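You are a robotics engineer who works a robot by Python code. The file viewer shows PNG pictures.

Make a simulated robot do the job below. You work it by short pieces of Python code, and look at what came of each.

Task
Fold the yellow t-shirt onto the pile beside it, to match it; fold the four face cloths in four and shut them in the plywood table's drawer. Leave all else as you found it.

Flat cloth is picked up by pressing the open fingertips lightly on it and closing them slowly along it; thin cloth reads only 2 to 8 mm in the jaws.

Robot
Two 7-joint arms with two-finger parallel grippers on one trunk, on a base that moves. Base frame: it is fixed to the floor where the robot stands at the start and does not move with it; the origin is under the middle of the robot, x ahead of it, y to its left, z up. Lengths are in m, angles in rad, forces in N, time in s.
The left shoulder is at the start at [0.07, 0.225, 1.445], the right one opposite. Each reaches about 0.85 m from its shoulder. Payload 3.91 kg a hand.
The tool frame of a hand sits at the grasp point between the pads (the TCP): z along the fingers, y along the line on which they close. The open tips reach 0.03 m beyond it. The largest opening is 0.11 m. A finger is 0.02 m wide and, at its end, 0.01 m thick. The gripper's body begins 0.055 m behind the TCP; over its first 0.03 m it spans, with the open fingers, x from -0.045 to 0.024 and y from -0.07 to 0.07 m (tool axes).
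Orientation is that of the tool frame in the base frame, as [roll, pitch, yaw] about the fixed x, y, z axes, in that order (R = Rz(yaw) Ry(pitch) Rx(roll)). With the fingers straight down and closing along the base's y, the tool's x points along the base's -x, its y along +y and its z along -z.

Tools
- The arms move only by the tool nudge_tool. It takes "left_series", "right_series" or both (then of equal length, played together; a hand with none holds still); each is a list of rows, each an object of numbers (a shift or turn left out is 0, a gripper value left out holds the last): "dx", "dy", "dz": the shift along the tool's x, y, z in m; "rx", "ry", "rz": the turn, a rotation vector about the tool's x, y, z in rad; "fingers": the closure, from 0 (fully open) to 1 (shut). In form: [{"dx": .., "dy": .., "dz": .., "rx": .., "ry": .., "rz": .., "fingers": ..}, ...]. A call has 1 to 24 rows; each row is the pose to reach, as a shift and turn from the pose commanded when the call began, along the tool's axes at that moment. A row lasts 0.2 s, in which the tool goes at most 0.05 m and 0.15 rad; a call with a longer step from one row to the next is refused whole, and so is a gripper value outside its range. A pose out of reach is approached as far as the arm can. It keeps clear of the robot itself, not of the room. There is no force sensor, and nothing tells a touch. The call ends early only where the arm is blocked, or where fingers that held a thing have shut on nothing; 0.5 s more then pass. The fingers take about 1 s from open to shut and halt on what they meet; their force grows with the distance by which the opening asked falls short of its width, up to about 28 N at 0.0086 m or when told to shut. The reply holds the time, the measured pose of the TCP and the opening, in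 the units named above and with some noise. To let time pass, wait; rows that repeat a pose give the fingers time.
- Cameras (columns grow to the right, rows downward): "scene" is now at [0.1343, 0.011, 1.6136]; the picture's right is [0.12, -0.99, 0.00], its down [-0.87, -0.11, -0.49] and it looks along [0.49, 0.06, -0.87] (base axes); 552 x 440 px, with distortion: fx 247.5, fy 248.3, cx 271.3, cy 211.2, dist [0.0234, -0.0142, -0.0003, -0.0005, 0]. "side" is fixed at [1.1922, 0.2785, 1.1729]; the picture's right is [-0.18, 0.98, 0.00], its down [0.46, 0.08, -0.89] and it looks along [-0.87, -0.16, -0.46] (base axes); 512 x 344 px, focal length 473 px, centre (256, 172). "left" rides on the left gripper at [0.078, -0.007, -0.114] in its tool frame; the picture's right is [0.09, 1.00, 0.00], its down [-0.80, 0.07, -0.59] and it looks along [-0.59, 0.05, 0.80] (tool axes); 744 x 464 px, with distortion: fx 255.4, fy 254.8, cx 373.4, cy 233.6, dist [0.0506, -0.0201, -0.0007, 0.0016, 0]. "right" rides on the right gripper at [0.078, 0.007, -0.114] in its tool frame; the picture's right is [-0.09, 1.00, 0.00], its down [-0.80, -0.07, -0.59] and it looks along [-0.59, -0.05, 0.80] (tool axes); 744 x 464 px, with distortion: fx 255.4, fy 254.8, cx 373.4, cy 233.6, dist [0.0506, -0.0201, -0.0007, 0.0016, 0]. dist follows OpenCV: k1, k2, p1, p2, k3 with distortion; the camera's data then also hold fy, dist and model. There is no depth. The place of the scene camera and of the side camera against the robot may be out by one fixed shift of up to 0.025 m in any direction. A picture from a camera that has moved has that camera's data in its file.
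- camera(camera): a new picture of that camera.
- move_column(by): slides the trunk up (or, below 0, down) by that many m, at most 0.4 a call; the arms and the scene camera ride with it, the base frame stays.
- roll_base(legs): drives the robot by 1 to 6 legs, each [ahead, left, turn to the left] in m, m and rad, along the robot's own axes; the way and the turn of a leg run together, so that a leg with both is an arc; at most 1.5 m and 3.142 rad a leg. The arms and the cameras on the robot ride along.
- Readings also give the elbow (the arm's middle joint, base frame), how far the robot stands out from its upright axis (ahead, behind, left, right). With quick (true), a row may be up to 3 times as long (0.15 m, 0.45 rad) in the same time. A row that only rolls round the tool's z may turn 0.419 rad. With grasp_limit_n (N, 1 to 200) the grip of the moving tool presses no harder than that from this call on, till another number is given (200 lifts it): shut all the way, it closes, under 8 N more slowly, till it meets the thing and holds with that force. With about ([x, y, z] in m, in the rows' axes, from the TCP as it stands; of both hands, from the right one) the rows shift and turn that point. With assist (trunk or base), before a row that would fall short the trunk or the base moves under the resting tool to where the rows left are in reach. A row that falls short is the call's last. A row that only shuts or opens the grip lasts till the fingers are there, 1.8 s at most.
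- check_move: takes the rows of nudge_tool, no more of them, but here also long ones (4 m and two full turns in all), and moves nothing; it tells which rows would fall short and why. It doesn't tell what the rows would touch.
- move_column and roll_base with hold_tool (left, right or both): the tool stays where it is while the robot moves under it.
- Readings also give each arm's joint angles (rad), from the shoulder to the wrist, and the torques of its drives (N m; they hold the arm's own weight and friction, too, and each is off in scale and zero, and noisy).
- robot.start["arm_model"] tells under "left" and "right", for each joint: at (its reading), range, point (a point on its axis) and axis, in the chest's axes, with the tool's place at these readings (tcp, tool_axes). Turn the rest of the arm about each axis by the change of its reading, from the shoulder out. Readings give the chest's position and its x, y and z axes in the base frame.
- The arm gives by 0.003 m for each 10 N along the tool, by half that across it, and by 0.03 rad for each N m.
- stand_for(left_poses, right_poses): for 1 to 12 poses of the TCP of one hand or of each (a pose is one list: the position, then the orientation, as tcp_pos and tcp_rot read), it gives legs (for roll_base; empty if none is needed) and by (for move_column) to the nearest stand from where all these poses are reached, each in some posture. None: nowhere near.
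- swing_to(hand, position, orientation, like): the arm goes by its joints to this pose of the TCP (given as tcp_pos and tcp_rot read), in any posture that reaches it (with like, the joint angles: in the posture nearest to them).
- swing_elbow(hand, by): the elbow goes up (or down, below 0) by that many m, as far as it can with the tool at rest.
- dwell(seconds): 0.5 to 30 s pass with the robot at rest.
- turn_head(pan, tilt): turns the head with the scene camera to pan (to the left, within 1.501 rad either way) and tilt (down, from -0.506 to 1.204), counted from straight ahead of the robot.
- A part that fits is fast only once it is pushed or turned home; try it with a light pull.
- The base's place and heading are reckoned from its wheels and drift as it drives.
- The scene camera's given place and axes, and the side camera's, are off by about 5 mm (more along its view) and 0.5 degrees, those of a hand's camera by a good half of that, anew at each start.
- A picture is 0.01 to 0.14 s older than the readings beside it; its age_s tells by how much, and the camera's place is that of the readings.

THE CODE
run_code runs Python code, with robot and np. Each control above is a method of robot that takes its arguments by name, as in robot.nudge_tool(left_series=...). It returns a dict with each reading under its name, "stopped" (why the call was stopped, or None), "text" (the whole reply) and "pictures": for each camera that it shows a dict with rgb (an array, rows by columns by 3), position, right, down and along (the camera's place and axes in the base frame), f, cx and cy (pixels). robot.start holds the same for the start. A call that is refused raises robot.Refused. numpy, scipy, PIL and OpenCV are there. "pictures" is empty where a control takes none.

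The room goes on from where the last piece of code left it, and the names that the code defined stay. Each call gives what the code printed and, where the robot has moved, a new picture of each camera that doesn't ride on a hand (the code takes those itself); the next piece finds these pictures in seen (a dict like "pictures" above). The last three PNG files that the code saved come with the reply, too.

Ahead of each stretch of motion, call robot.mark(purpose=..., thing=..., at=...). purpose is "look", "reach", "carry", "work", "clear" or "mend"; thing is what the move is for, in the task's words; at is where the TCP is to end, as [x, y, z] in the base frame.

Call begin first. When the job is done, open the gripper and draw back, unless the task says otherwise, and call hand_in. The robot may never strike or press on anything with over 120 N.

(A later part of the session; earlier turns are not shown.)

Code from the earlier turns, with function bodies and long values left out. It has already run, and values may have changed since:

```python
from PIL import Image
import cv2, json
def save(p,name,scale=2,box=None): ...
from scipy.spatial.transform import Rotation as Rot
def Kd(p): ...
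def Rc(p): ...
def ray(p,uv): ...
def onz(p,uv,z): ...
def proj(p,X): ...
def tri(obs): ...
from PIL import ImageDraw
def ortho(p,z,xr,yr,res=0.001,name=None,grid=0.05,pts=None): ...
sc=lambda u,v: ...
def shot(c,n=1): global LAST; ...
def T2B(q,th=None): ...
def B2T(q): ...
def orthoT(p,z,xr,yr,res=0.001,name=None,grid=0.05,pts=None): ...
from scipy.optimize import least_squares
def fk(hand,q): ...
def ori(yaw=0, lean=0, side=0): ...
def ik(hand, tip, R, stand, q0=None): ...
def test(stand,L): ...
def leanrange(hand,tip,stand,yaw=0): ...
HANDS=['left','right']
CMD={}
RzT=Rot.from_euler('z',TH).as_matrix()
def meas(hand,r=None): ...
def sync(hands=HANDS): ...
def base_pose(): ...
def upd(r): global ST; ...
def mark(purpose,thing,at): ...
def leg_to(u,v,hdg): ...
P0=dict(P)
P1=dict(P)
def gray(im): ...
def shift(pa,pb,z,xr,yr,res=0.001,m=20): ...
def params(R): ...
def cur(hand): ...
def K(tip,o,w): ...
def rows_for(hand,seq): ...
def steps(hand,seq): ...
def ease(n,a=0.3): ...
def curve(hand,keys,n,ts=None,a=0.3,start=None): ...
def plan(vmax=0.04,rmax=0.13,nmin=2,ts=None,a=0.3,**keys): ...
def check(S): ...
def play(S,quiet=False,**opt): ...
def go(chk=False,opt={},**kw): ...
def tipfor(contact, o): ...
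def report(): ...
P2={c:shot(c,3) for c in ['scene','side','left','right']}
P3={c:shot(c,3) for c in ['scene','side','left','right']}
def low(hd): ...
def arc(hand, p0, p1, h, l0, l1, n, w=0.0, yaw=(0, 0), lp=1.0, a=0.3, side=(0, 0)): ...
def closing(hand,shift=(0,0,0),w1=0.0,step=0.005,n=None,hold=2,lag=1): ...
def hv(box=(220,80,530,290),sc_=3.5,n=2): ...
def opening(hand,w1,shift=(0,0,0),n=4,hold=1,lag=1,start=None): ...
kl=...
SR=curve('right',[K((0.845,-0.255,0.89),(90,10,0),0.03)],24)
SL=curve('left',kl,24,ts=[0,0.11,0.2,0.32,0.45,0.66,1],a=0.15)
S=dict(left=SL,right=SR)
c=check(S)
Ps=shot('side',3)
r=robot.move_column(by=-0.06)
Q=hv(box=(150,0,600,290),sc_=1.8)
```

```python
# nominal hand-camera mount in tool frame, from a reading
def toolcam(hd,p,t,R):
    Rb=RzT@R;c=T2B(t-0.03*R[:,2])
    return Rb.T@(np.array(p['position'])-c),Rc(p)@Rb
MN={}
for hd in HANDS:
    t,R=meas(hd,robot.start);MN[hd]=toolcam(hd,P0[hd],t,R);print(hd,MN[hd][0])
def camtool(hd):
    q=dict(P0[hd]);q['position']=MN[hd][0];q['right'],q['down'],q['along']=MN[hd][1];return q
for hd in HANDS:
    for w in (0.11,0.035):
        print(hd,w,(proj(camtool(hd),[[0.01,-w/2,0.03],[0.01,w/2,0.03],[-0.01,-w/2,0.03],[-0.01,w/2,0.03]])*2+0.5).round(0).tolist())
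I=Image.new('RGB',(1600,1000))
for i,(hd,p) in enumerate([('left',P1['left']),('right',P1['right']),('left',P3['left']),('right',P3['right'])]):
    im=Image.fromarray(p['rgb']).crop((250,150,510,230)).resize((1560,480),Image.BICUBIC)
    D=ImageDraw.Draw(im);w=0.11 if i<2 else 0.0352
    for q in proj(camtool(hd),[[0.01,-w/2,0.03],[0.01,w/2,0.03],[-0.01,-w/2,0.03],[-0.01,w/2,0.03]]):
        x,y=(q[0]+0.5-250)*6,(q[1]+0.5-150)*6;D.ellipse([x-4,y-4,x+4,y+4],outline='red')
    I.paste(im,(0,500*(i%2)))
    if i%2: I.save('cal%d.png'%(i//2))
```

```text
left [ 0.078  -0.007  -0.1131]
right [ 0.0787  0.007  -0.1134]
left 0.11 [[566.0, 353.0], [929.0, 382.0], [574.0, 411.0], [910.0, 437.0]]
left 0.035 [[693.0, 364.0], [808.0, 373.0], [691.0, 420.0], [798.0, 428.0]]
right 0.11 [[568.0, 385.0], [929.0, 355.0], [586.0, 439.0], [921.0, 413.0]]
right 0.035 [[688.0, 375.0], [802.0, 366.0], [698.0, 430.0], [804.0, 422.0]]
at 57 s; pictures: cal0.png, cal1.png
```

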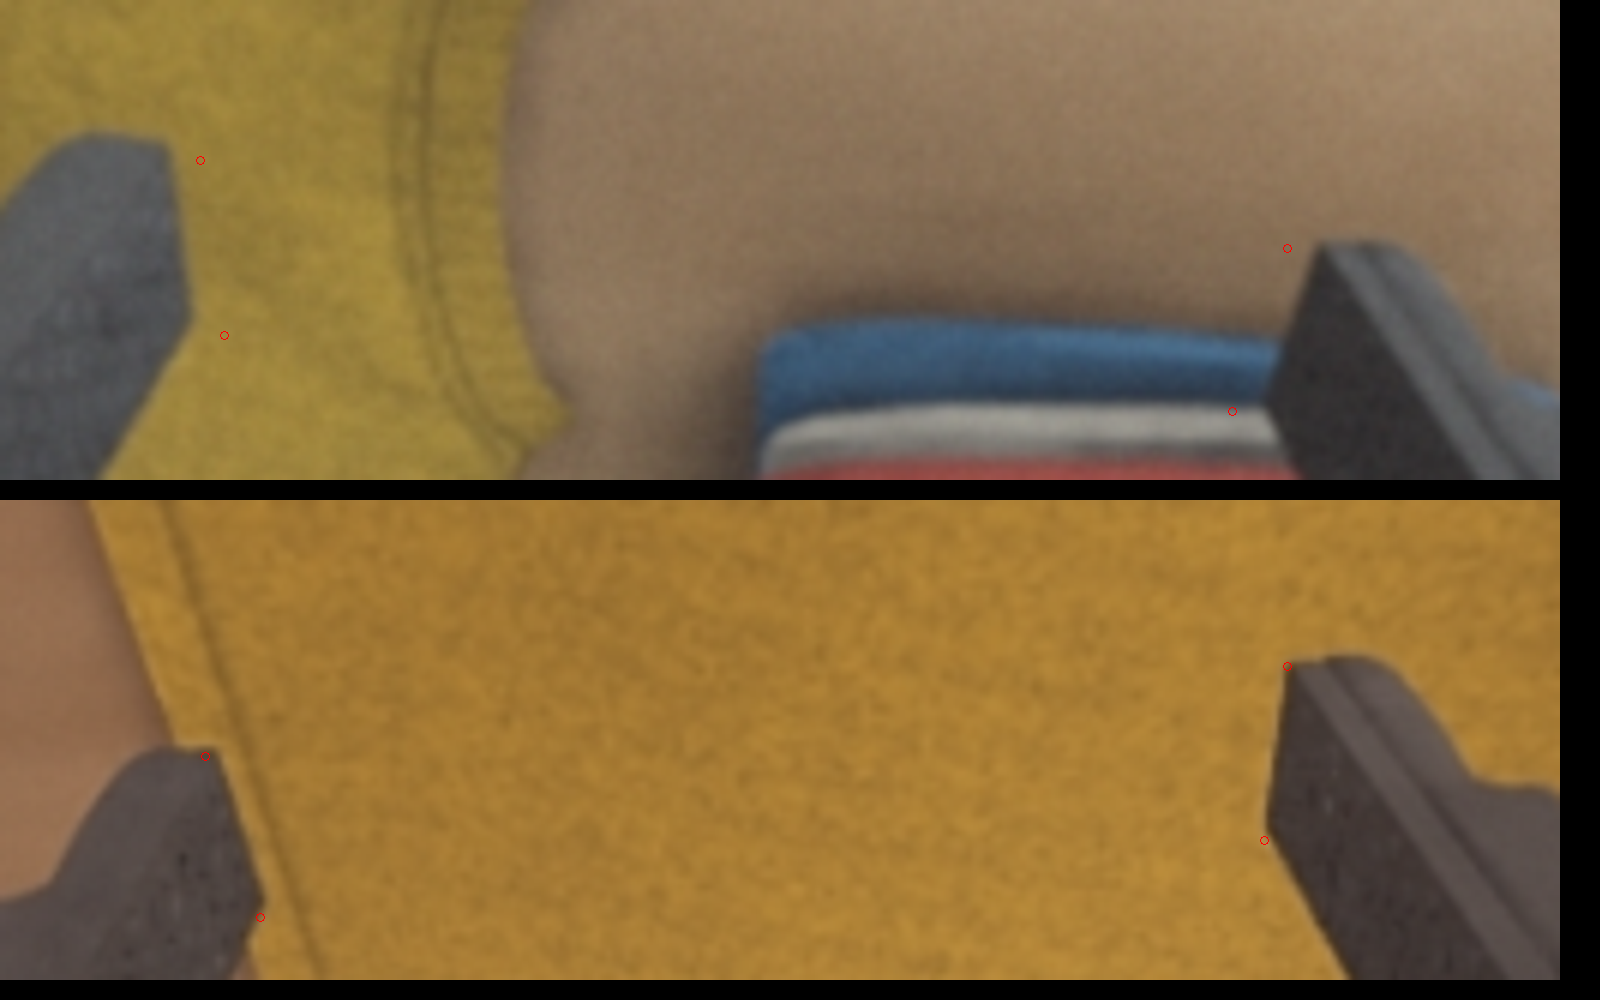

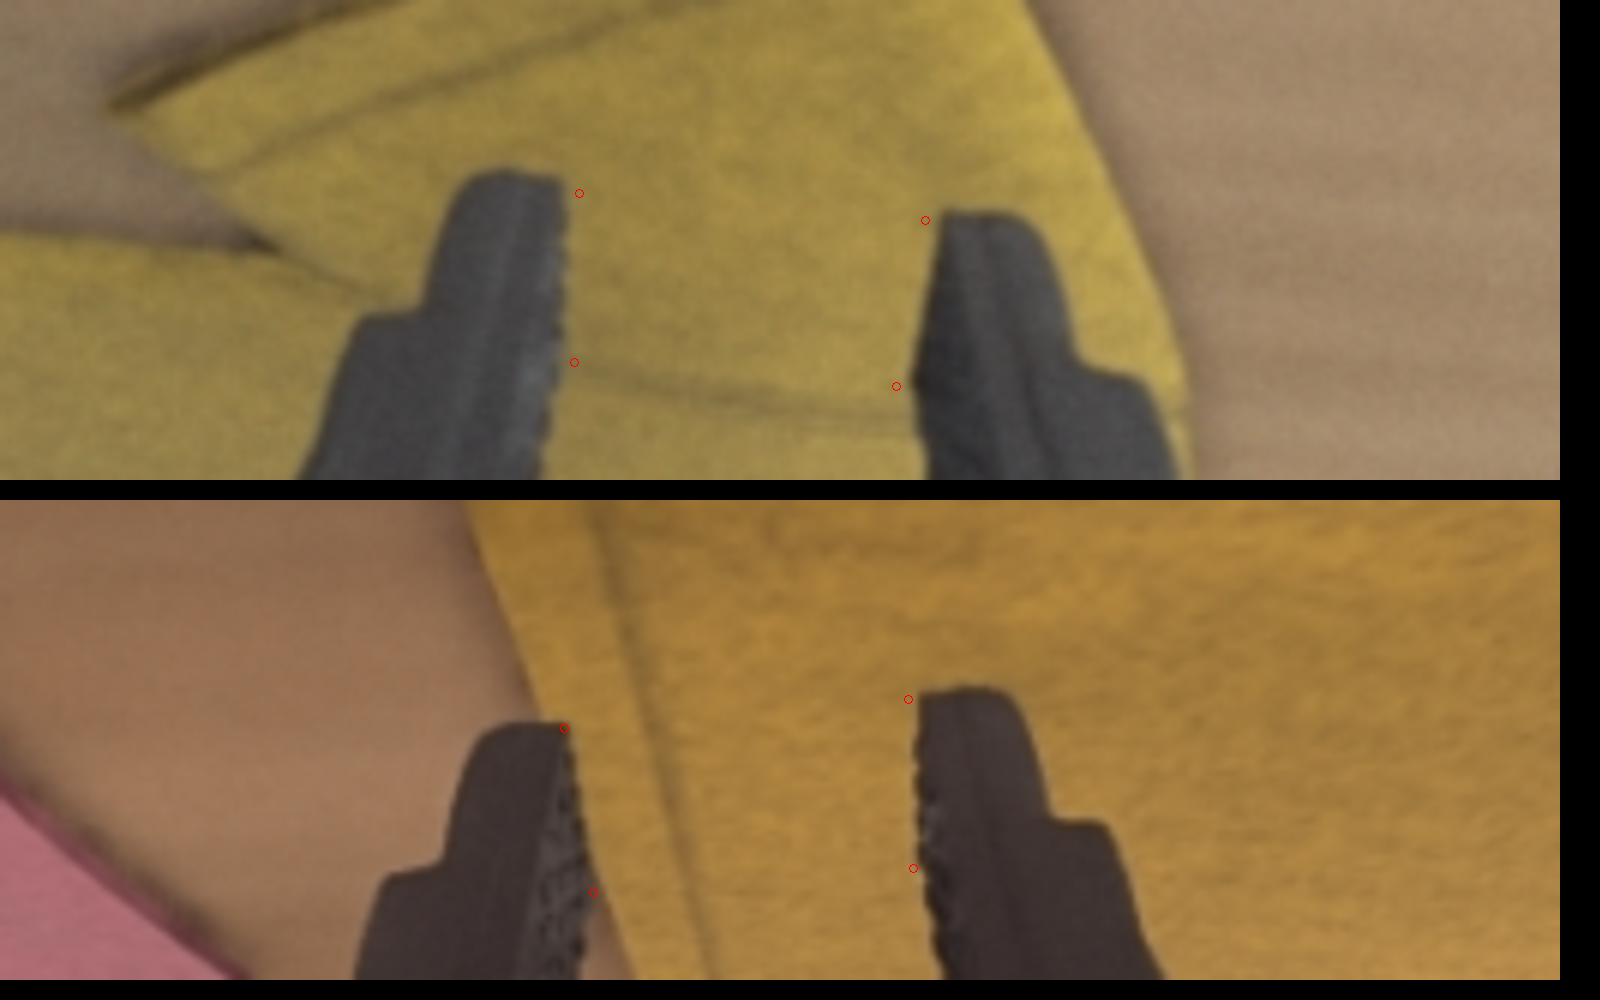

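```python
CAL={c:np.zeros(6) for c in ['left','right','scene','side']}
def corr(p,x):
    q=dict(p);R=Rc(p);q['position']=np.array(p['position'])+x[:3]@R
    R2=Rot.from_rotvec(x[3:6]).as_matrix()@R;q['right'],q['down'],q['along']=R2;return q
tipobs={'left':[((0.01,-.055,.03),(170,143)),((0.01,.055,.03),(1322,243)),((-0.01,-.055,.03),(192,317)),((-0.01,.055,.03),(1266,405)),((0.01,-.0176,.03),(562,178)),((0.01,.0176,.03),(942,212))],
 'right':[((0.01,-.055,.03),(217,249)),((0.01,.055,.03),(1288,163)),((-0.01,-.055,.03),(265,398)),((-0.01,.055,.03),(1267,327)),((0.01,-.0176,.03),(566,224)),((0.01,.0176,.03),(920,192))]}
def feat(im):
    a=im.astype(np.float32)+8;g=np.log(a[...,2]/(a[...,0]+a[...,1]))*40;g2=np.log(a[...,1]/a[...,0])*60;l=np.log(a.sum(2))*40
    f=np.dstack([g,g2,l]);return cv2.GaussianBlur(f,(0,0),2)-cv2.GaussianBlur(f,(0,0),10)
def match(pa,pb,c,z,hw=0.03,m=22,mode='col'):
    res=0.001;xr=(c[0]-hw,c[0]+hw);yr=(c[1]-hw,c[1]+hw)
    A=orthoT(pa,z,(xr[0]-.02,xr[1]+.02),(yr[0]-.02,yr[1]+.02),res);B=orthoT(pb,z,(xr[0]-m*res-.02,xr[1]+m*res+.02),(yr[0]-m*res-.02,yr[1]+m*res+.02),res)
    if (A[20:-20,20:-20].sum(2)<200).mean()>0.03: return None
    F=feat if mode=='col' else gray
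    A=F(A)[20:-20,20:-20];B=F(B)[20:-20,20:-20]
    cc=cv2.matchTemplate(B,A,cv2.TM_CCOEFF_NORMED);_,mx,_,(x,y)=cv2.minMaxLoc(cc)
    if not(0<x<cc.shape[1]-1 and 0<y<cc.shape[0]-1): return None
    sub=lambda a,b,c_:0.5*(a-c_)/(a-2*b+c_)
    d=np.array([-(y+sub(cc[y-1,x],cc[y,x],cc[y+1,x])-m)*res,-(x+sub(cc[y,x-1],cc[y,x],cc[y,x+1])-m)*res])
    return mx,proj(pa,T2B([c[0],c[1],z])),proj(pb,T2B([c[0]+d[0],c[1]+d[1],z])),d
V={'L1':('left',P1['left']),'R1':('right',P1['right']),'L3':('left',P3['left']),'R3':('right',P3['right']),'S1':('scene',P2['scene']),'S3':('scene',P3['scene']),'D':('side',P1['side'])}
corners=[(0.622,-0.267),(0.952,-0.268),(0.73,0.177),(0.838,0.177),(0.58,-0.02),(0.524,0.068),(0.757,-0.34),(0.805,-0.335),(0.755,-0.61),(0.793,-0.61),(0.495,-0.345),(0.645,0.137),(1.05,0.07),(1.08,-0.345),(1.07,-0.63),(0.62,-0.005)]
M=[];names=list(V)
for i,a in enumerate(names):
    for b in names[i+1:]:
        for c in corners:
            r_=match(V[a][1],V[b][1],c,0.7835,0.022)
            if r_ and r_[0]>0.85: M.append((a,b,r_[1],r_[2],r_[3],c))
for a,b in [('L1','R1'),('L1','D'),('R1','D'),('R3','R1'),('R3','D'),('L3','D')]:
    for u in np.arange(0.66,0.93,0.06):
        for v in np.arange(-0.23,0.13,0.06):
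            r_=match(V[a][1],V[b][1],(u,v),0.7835,0.028,mode='g')
            if r_ and r_[0]>0.65: M.append((a,b,r_[1],r_[2],r_[3],(u,v)))
from collections import Counter
print(Counter((m[0],m[1]) for m in M))
cams=['left','right','scene','side']
def resid(x):
    X={c:x[6*i:6*i+6] for i,c in enumerate(cams)};z=x[24];out=[]
    W={k:corr(p,X[c]) for k,(c,p) in V.items()}
    for a,b,ua,ub,_,_ in M:
        A=onz(W[a],ua,z);B=onz(W[b],ub,z);out+=list((A-B)[:2]/0.0015)
    for hd in HANDS:
        q=corr(camtool(hd),X[hd])
        for Xp,uv in tipobs[hd]: out+=list((proj(q,Xp)-(np.array(uv)/6+[250-0.5,150-0.5]))/0.5)
    for c in cams:
        s=(0.004,0.006) if c in HANDS else (0.015,0.01)
        out+=list(X[c][:3]/s[0])+list(X[c][3:]/s[1])
    out.append((z-0.7835)/0.001)
    return np.array(out)
sol=least_squares(resid,np.r_[np.zeros(24),0.7835],loss='soft_l1',x_scale=0.01)
for i,c in enumerate(cams): CAL[c]=sol.x[6*i:6*i+6];print(c,CAL[c])
rr=resid(sol.x);print('z',sol.x[24],'median',np.median(np.abs(rr[:2*len(M)]))*1.5,'p90',np.percentile(np.abs(rr[:2*len(M)]),90)*1.5,'tips',np.abs(rr[2*len(M):2*len(M)+24]).max()*0.5)
```

```text
Counter({('R1', 'D'): 15, ('S1', 'S3'): 13, ('R3', 'D'): 11, ('L1', 'R1'): 10, ('L1', 'D'): 9, ('R3', 'R1'): 7, ('R1', 'S3'): 5, ('R1', 'S1'): 4, ('L3', 'D'): 4, ('L1', 'S3'): 3, ('S3', 'D'): 3, ('L1', 'S1'): 2, ('S1', 'D'): 2})
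left [-0.0003 -0.0009  0.009   0.0031 -0.0018  0.009 ]
right [-0.0016  0.0006 -0.0017  0.0034 -0.0068  0.0052]
scene [ 0.0078 -0.0066  0.0091  0.0075 -0.0021  0.0069]
side [-0.0095  0.0074 -0.0048  0.001  -0.0005  0.0039]
z 0.7822925476192392 median 0.36970002125517876 p90 1.108904383581133 tips 1.7520979171130193
at 57 s; pictures: none, as the robot has not moved
```

```python
def shot(c,n=1):
    acc=None
    for i in range(n):
        r=robot.camera(camera=c);p=r['pictures'][c]
        a=np.asarray(p['rgb']).astype(float)
        acc=a if acc is None else acc+a
    p=dict(p);p['rgb']=(acc/n).round().astype(np.uint8)
    return corr(p,CAL[c])
Q={c:shot(c,3) for c in cams}
orthoT(Q['left'],0.783,(0.88,1.1),(-0.06,0.2),0.0004,'a.png',0.02);orthoT(Q['right'],0.783,(0.82,1.04),(-0.36,-0.1),0.0004,'b.png',0.02);
orthoT(Q['scene'],0.783,(0.6,1.1),(-0.36,0.28),0.0006,'o_scene.png',0.05);
```

```text
at 57 s; pictures: a.png, b.png, o_scene.png
```

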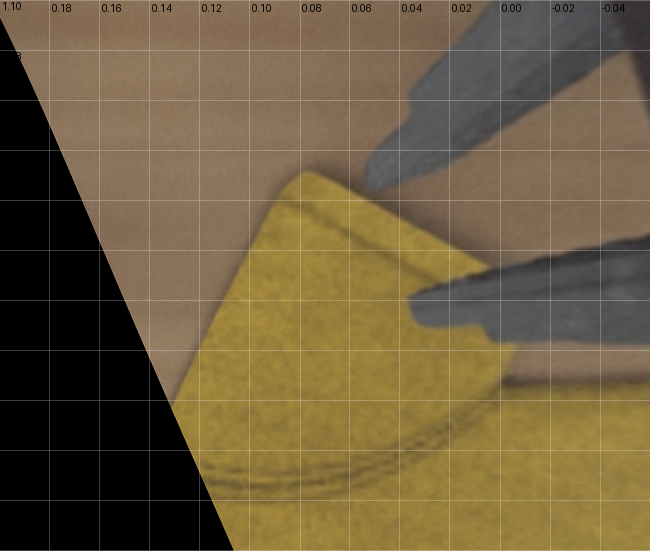

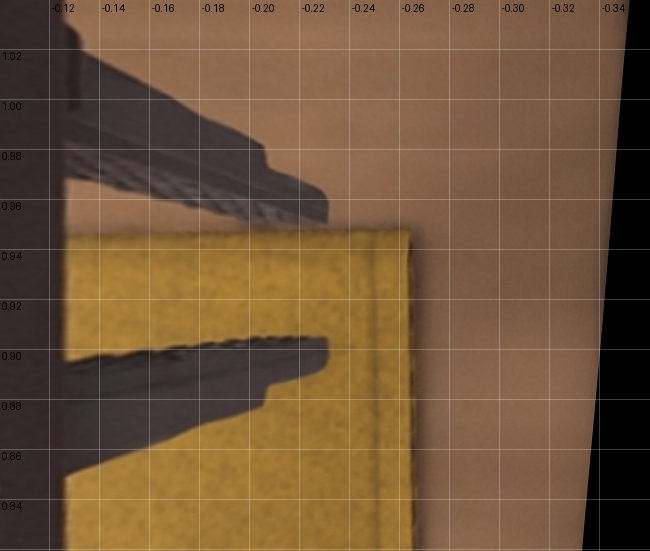

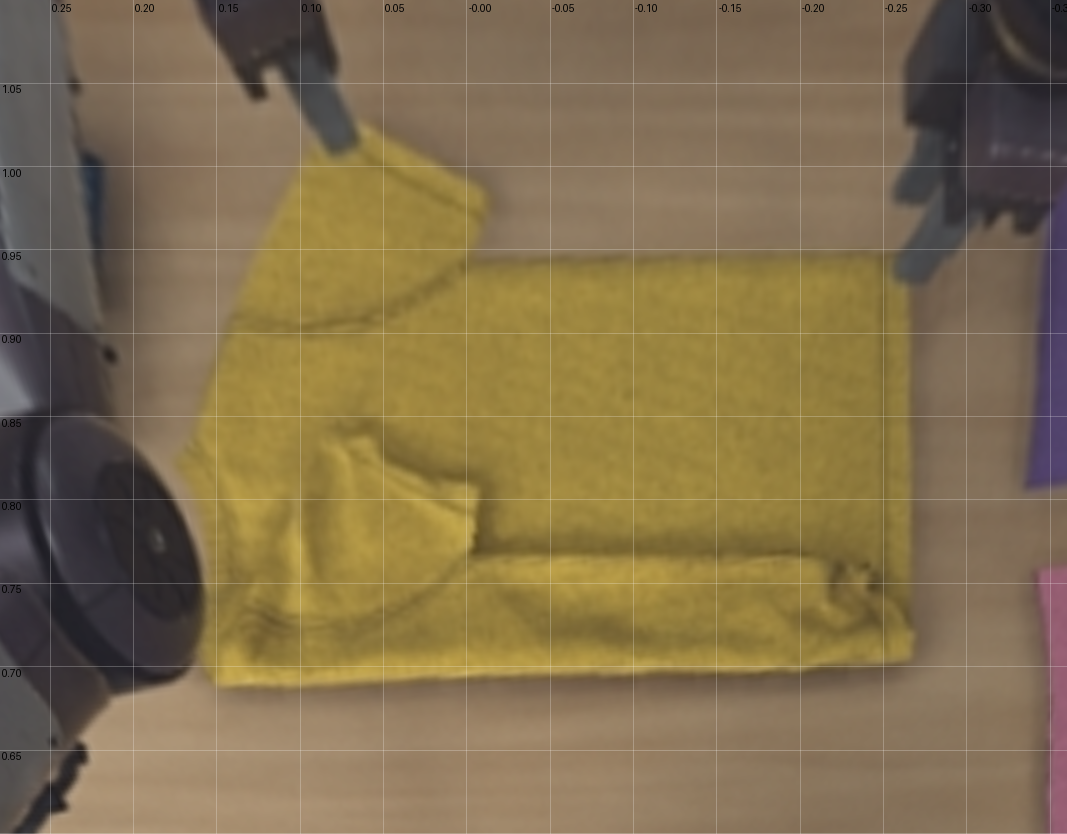

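```python
def lowarc(p0,p1,h,o0,o1,n,w=0.0,op=1.0,a=0.3,pw=0.8):
    out=[]
    for s in ease(n,a):
        p=np.array(p0)*(1-s)+np.array(p1)*s+[0,0,h*max(np.sin(np.pi*s),0)**pw]
        g=s**op;out.append(K(p,np.array(o0)*(1-g)+np.array(o1)*g,w))
    return out
oL=(-90,0,-3);oR=(90,0,3)
gl=(1.019,0.072,0.7795);gr=(0.9355,-0.2505,0.7795)
S=plan(left=[K((1.017,0.072,0.797),oL,0.03),K(gl,oL,0.03)],right=[K((0.935,-0.2505,0.797),oR,0.028),K(gr,oR,0.028)],nmin=8,a=0.45)
F=dict(left=lowarc((1.006,0.072,0.78),(0.742,0.075,0.805),0.085,oL,(-90,0,40),14),right=lowarc((0.923,-0.25,0.78),(0.843,-0.25,0.793),0.032,oR,(90,0,-40),14))
c=check({hd:S[hd]+F[hd] for hd in HANDS})
```

```text
check: every row is in reach
at 57 s; pictures: scene, side
```

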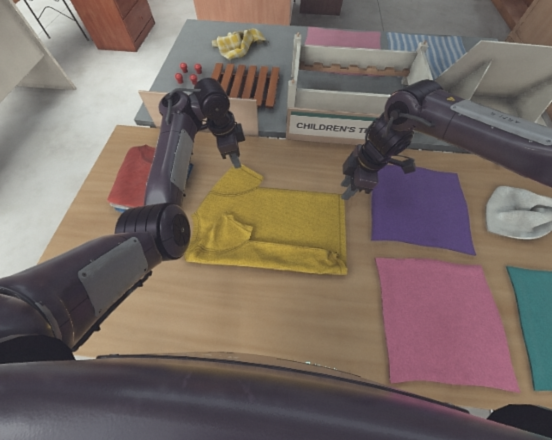

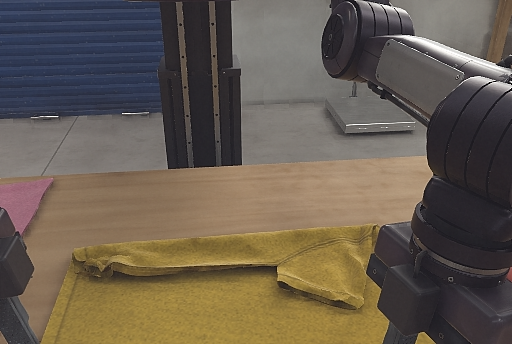

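```python
mark('reach','yellow t-shirt',(1.019,0.072,0.81))
play(S)
Q=hv(sc_=2.6)
```

```text
t 59.1 stopped None base [ 0.3708 -0.0909 -0.5291  1.2523]
  left tip [1.02   0.0727 0.7819] err mm [1.  0.7 2.4] rot err [ 0.004 -0.004  0.002] w 0.0296
     q [ 1.005  0.026 -0.18   0.344 -0.747 -1.323 -0.763] tau [17.41 -1.41  0.7   5.22 -0.15  0.26 -0.08] elbow [0.7041 0.1326 1.108 ]
  right tip [ 0.936  -0.2498  0.7823] err mm [0.5 0.7 2.8] rot err [-0.003 -0.002 -0.   ] w 0.0285
     q [ 1.356  0.295 -1.833  0.932 -1.229  0.047  0.66 ] tau [16.25  0.08  3.73 -0.22 -0.17  0.12  0.07] elbow [ 0.722  -0.3908  1.185 ]
at 59 s; pictures: scene, side, hands.png
```

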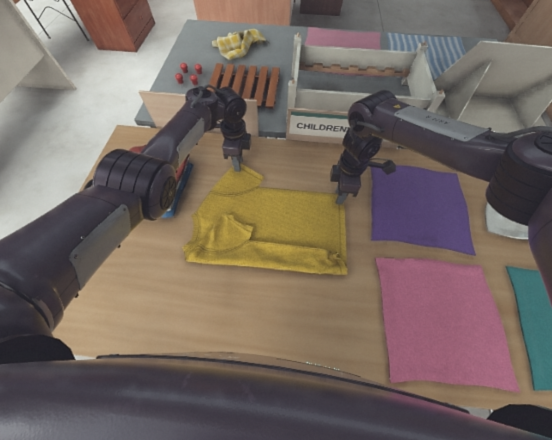

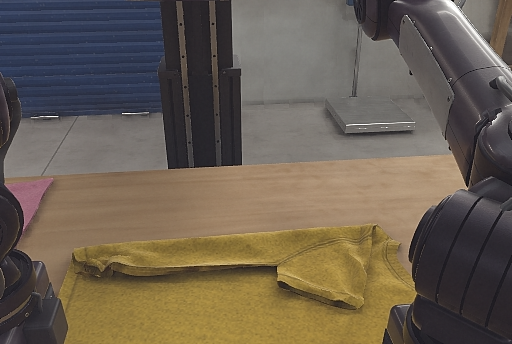

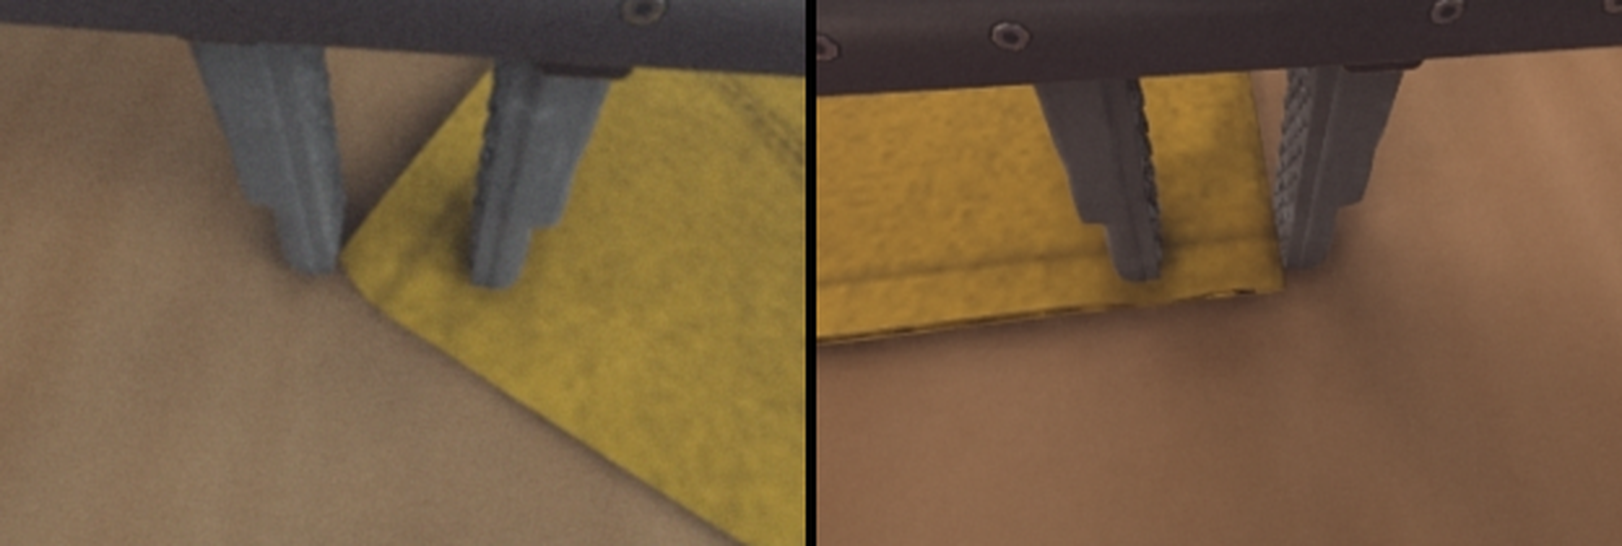

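```python
mark('work','yellow t-shirt',(1.006,0.072,0.81))
play(dict(left=closing('left',(-0.013,0,0),n=5),right=closing('right',(-0.012,0,0),n=5)))
Q=hv(sc_=2.6)
```

```text
t 61.1 stopped None base [ 0.3709 -0.0908 -0.5291  1.252 ]
  left tip [1.0082 0.0721 0.7818] err mm [2.2 0.1 2.3] rot err [-0.    -0.005 -0.004] w 0.0032
     q [ 0.935  0.044 -0.157  0.469 -0.876 -1.368 -0.648] tau [15.65 -0.43  0.96  4.59 -0.19 -0.05 -0.14] elbow [0.6934 0.1389 1.09  ]
  right tip [ 0.9255 -0.2502  0.7822] err mm [2.  0.3 2.7] rot err [ 0.002 -0.006  0.002] w 0.0046
     q [ 1.353  0.344 -1.817  1.019 -1.225  0.017  0.691] tau [14.42  0.44  4.37  0.37 -0.34  0.08  0.17] elbow [ 0.7181 -0.4042  1.185 ]
at 61 s; pictures: scene, side, hands.png
```

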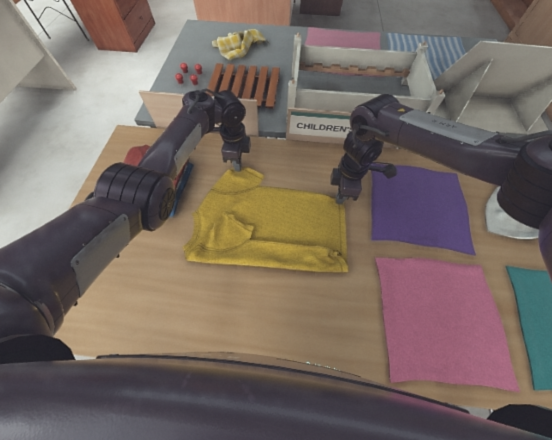

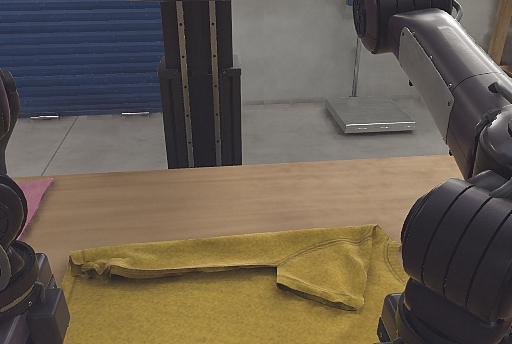

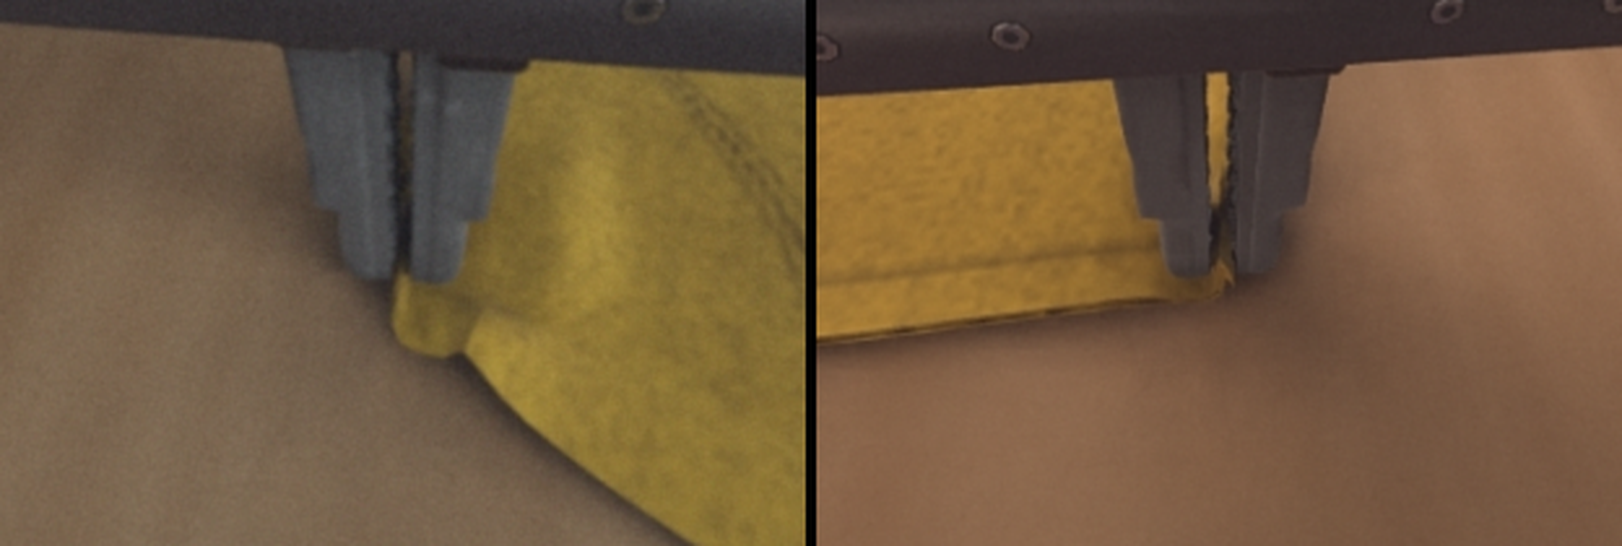

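```python
S=dict(left=lowarc(CMD['left'][0],(0.757,0.073,0.808),0.08,oL,(-90,0,40),18),right=lowarc(CMD['right'][0],(0.851,-0.25,0.795),0.03,oR,(90,0,-40),18))
print(steps('left',S['left']));c=check(S);assert 'every row' in c['text']
mark('work','yellow t-shirt',(0.738,0.073,0.831))
play(S)
Q=hv(box=(150,0,600,290),sc_=1.8)
Ps=shot('side',2);save(Ps,'side.png',3)
orthoT(shot('scene',3),0.785,(0.6,1.1),(-0.36,0.28),0.0006,'o_scene.png',0.05);
```

```text
(np.float64(0.020819818333612402), np.float64(0.0540477474125817))
check: every row is in reach
t 67.0 stopped None base [ 0.3708 -0.0909 -0.5291  1.2514]
  left tip [0.7567 0.0735 0.8073] err mm [-0.3  0.5 -0.7] rot err [ 0.002  0.002 -0.003] w 0.0029
     q [-0.326  0.773 -0.771  2.218  0.628 -0.96  -1.112] tau [ 2.65  2.85  3.37  7.33  0.28  0.7  -0.05] elbow [0.3838 0.3301 1.034 ]
  right tip [ 0.8513 -0.2495  0.7947] err mm [ 0.3  0.5 -0.3] rot err [ 0.004  0.004 -0.   ] w 0.0042
     q [ 1.316  0.801 -2.131  1.967 -0.326 -0.981  0.66 ] tau [12.35  0.76  6.26  3.04  0.71 -0.41  0.09] elbow [ 0.6474 -0.5241  1.186 ]
at 67 s; pictures: scene, side, hands.png, side.png, o_scene.png
```

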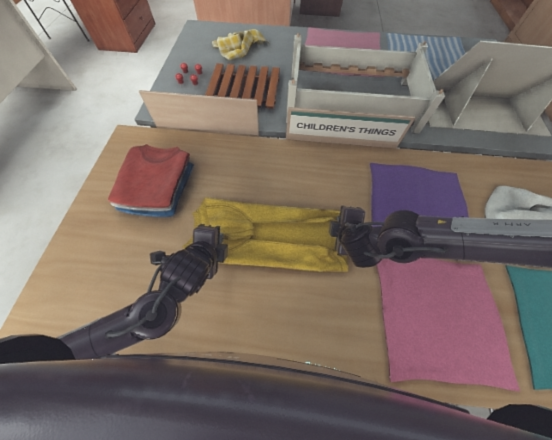

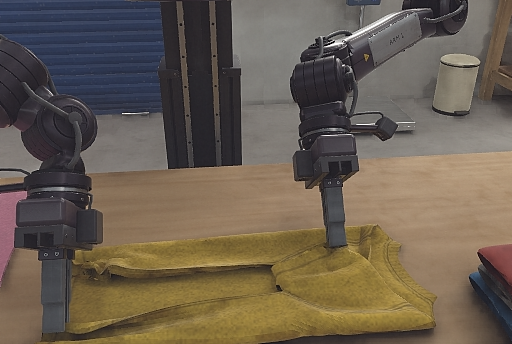

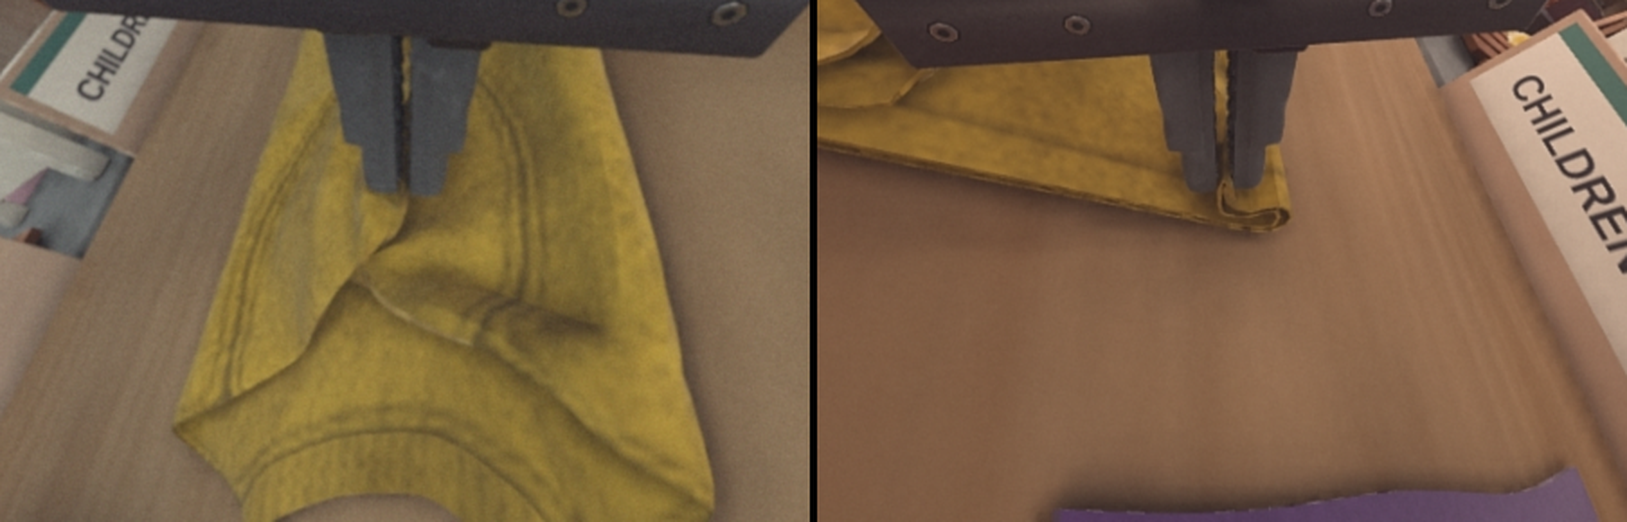

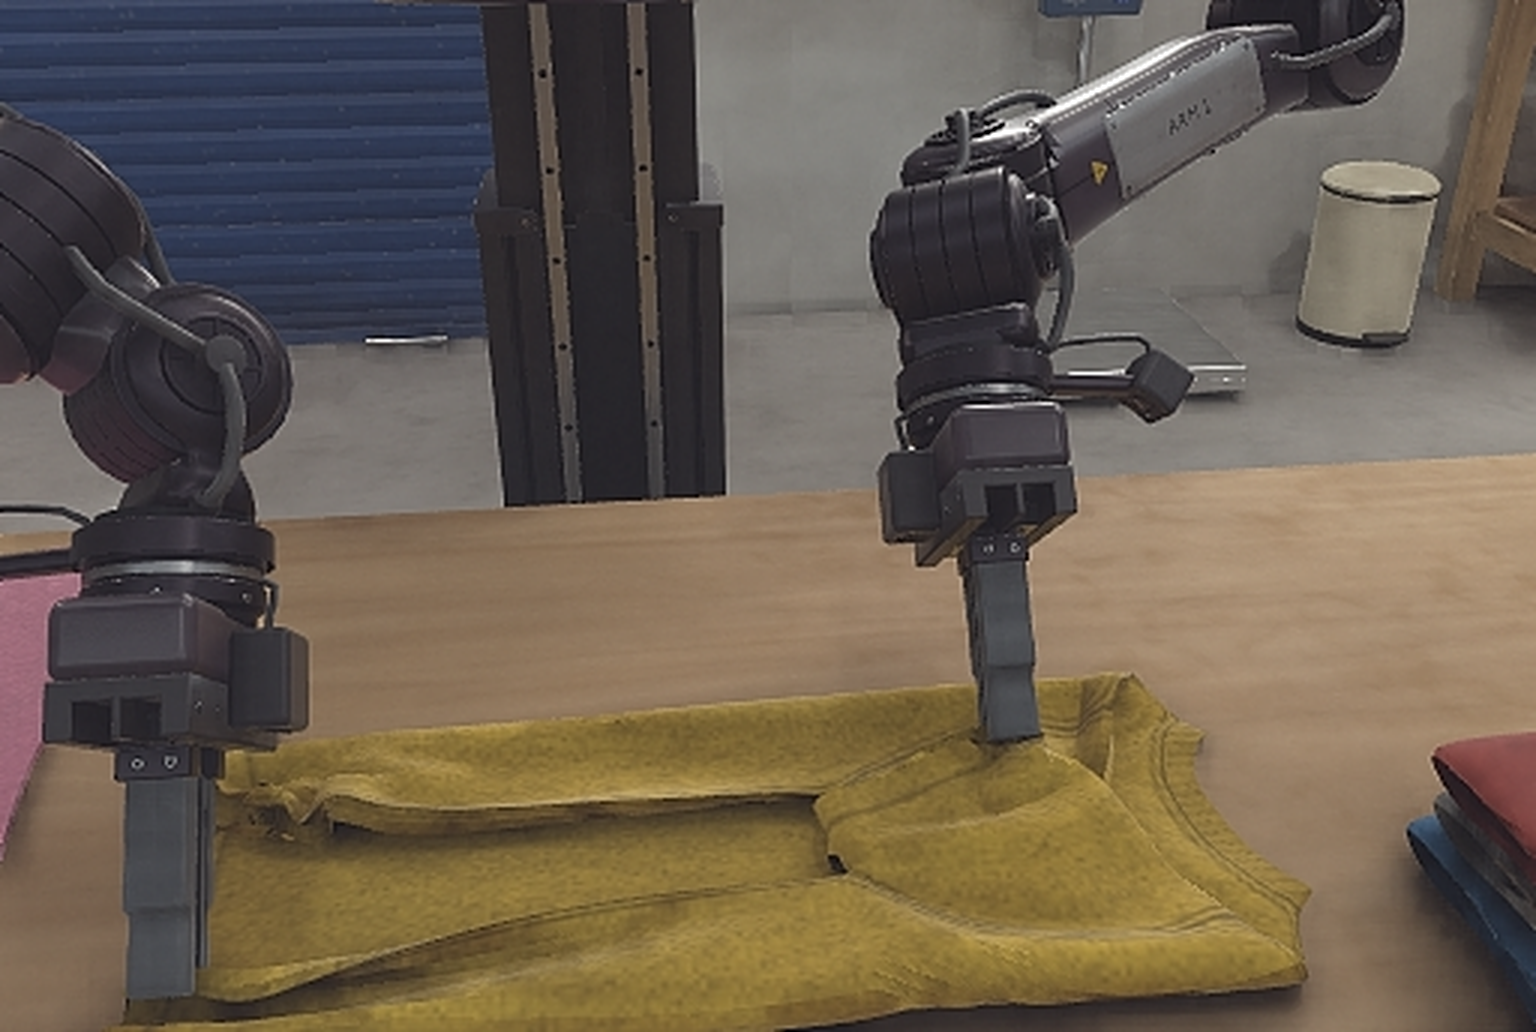

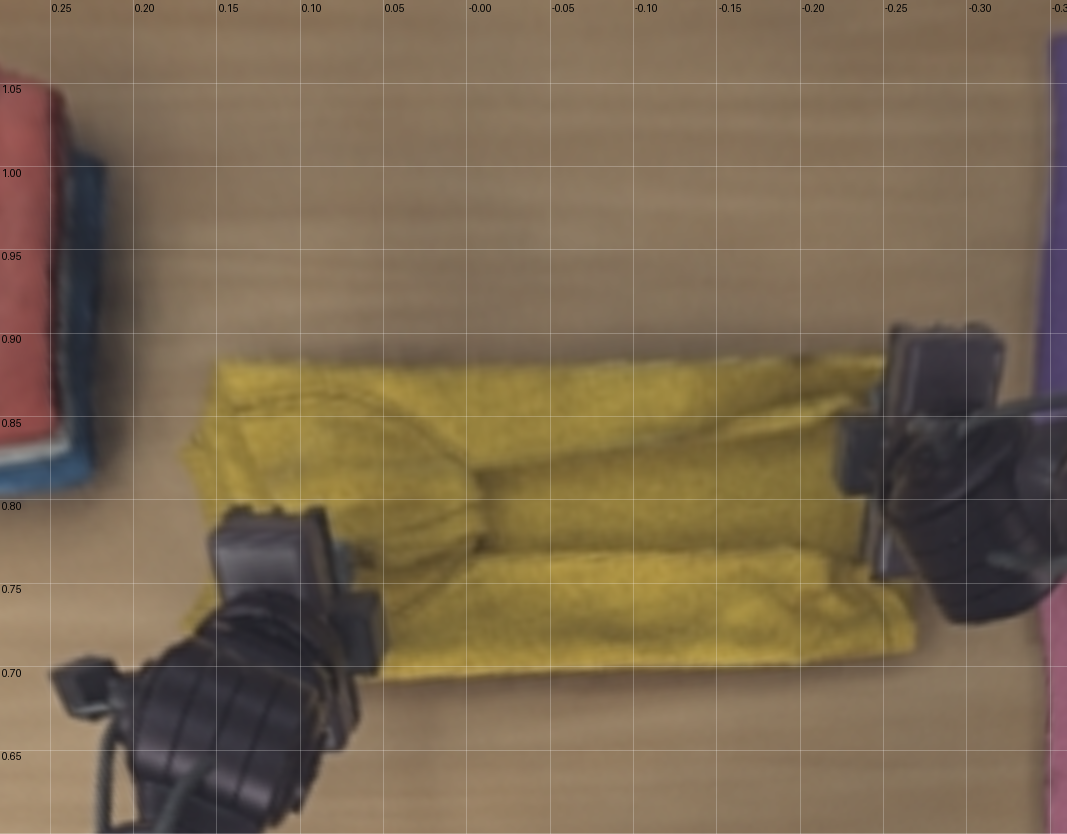

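```python
eL=(-90,0,40);eR=(90,0,-40)
S=plan(left=[K((0.742,0.073,0.805),eL,0)],right=[K((0.841,-0.25,0.7945),eR,0)],nmin=3)
for hd,dz in (('left',0.003),('right',0.004)): S[hd]+=opening(hd,0.018,(0,0,dz),n=1,hold=2,start=S[hd][-1],lag=0)
S['left']+=curve('left',[K((0.722,0.073,0.808),eL,0.018),K((0.70,0.073,0.82),(-90,0,37),0.018),K((0.70,0.06,0.86),(-80,0,28),0.03)],9,start=S['left'][-1],a=0.2)
S['right']+=curve('right',[K((0.82,-0.25,0.798),eR,0.018),K((0.795,-0.25,0.812),(90,0,-37),0.018),K((0.765,-0.252,0.85),(75,5,-25),0.03)],9,start=S['right'][-1],a=0.2)
print(steps('left',S['left']),steps('right',S['right']));c=check(S);assert 'every row' in c['text']
mark('clear','yellow t-shirt',(0.686,0.062,0.886))
play(S)
Q=hv(box=(150,0,600,290),sc_=1.8)
Ps=shot('side',2);save(Ps,'side.png',3)
orthoT(shot('scene',3),0.785,(0.6,1.1),(-0.36,0.48),0.0006,'o_scene.png',0.05);
```

```text
(np.float64(0.01369598707636766), np.float64(0.055445892469950506)) (np.float64(0.014936444468540325), np.float64(0.07839635965043519))
check: every row is in reach
t 71.3 stopped None base [ 0.3708 -0.0909 -0.5291  1.2522]
  left tip [0.7002 0.0606 0.8595] err mm [ 0.2  0.6 -0.5] rot err [-0.002  0.002 -0.002] w 0.0299
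     q [ 0.583  0.942 -1.761  2.414  1.154 -1.522 -0.876] tau [ 5.44  2.33  4.16  5.77  0.27  0.53 -0.13] elbow [0.545  0.3608 1.09  ]
  right tip [ 0.765  -0.2525  0.8499] err mm [ 0.  -0.5 -0.1] rot err [-0.005  0.003  0.002] w 0.0302
     q [ 1.155  0.853 -1.644  2.21  -1.304 -0.887  1.531] tau [11.22  1.06  6.19  3.05 -0.01 -0.45  0.1 ] elbow [ 0.63   -0.5336  1.165 ]
at 71 s; pictures: scene, side, hands.png, side.png, o_scene.png
```

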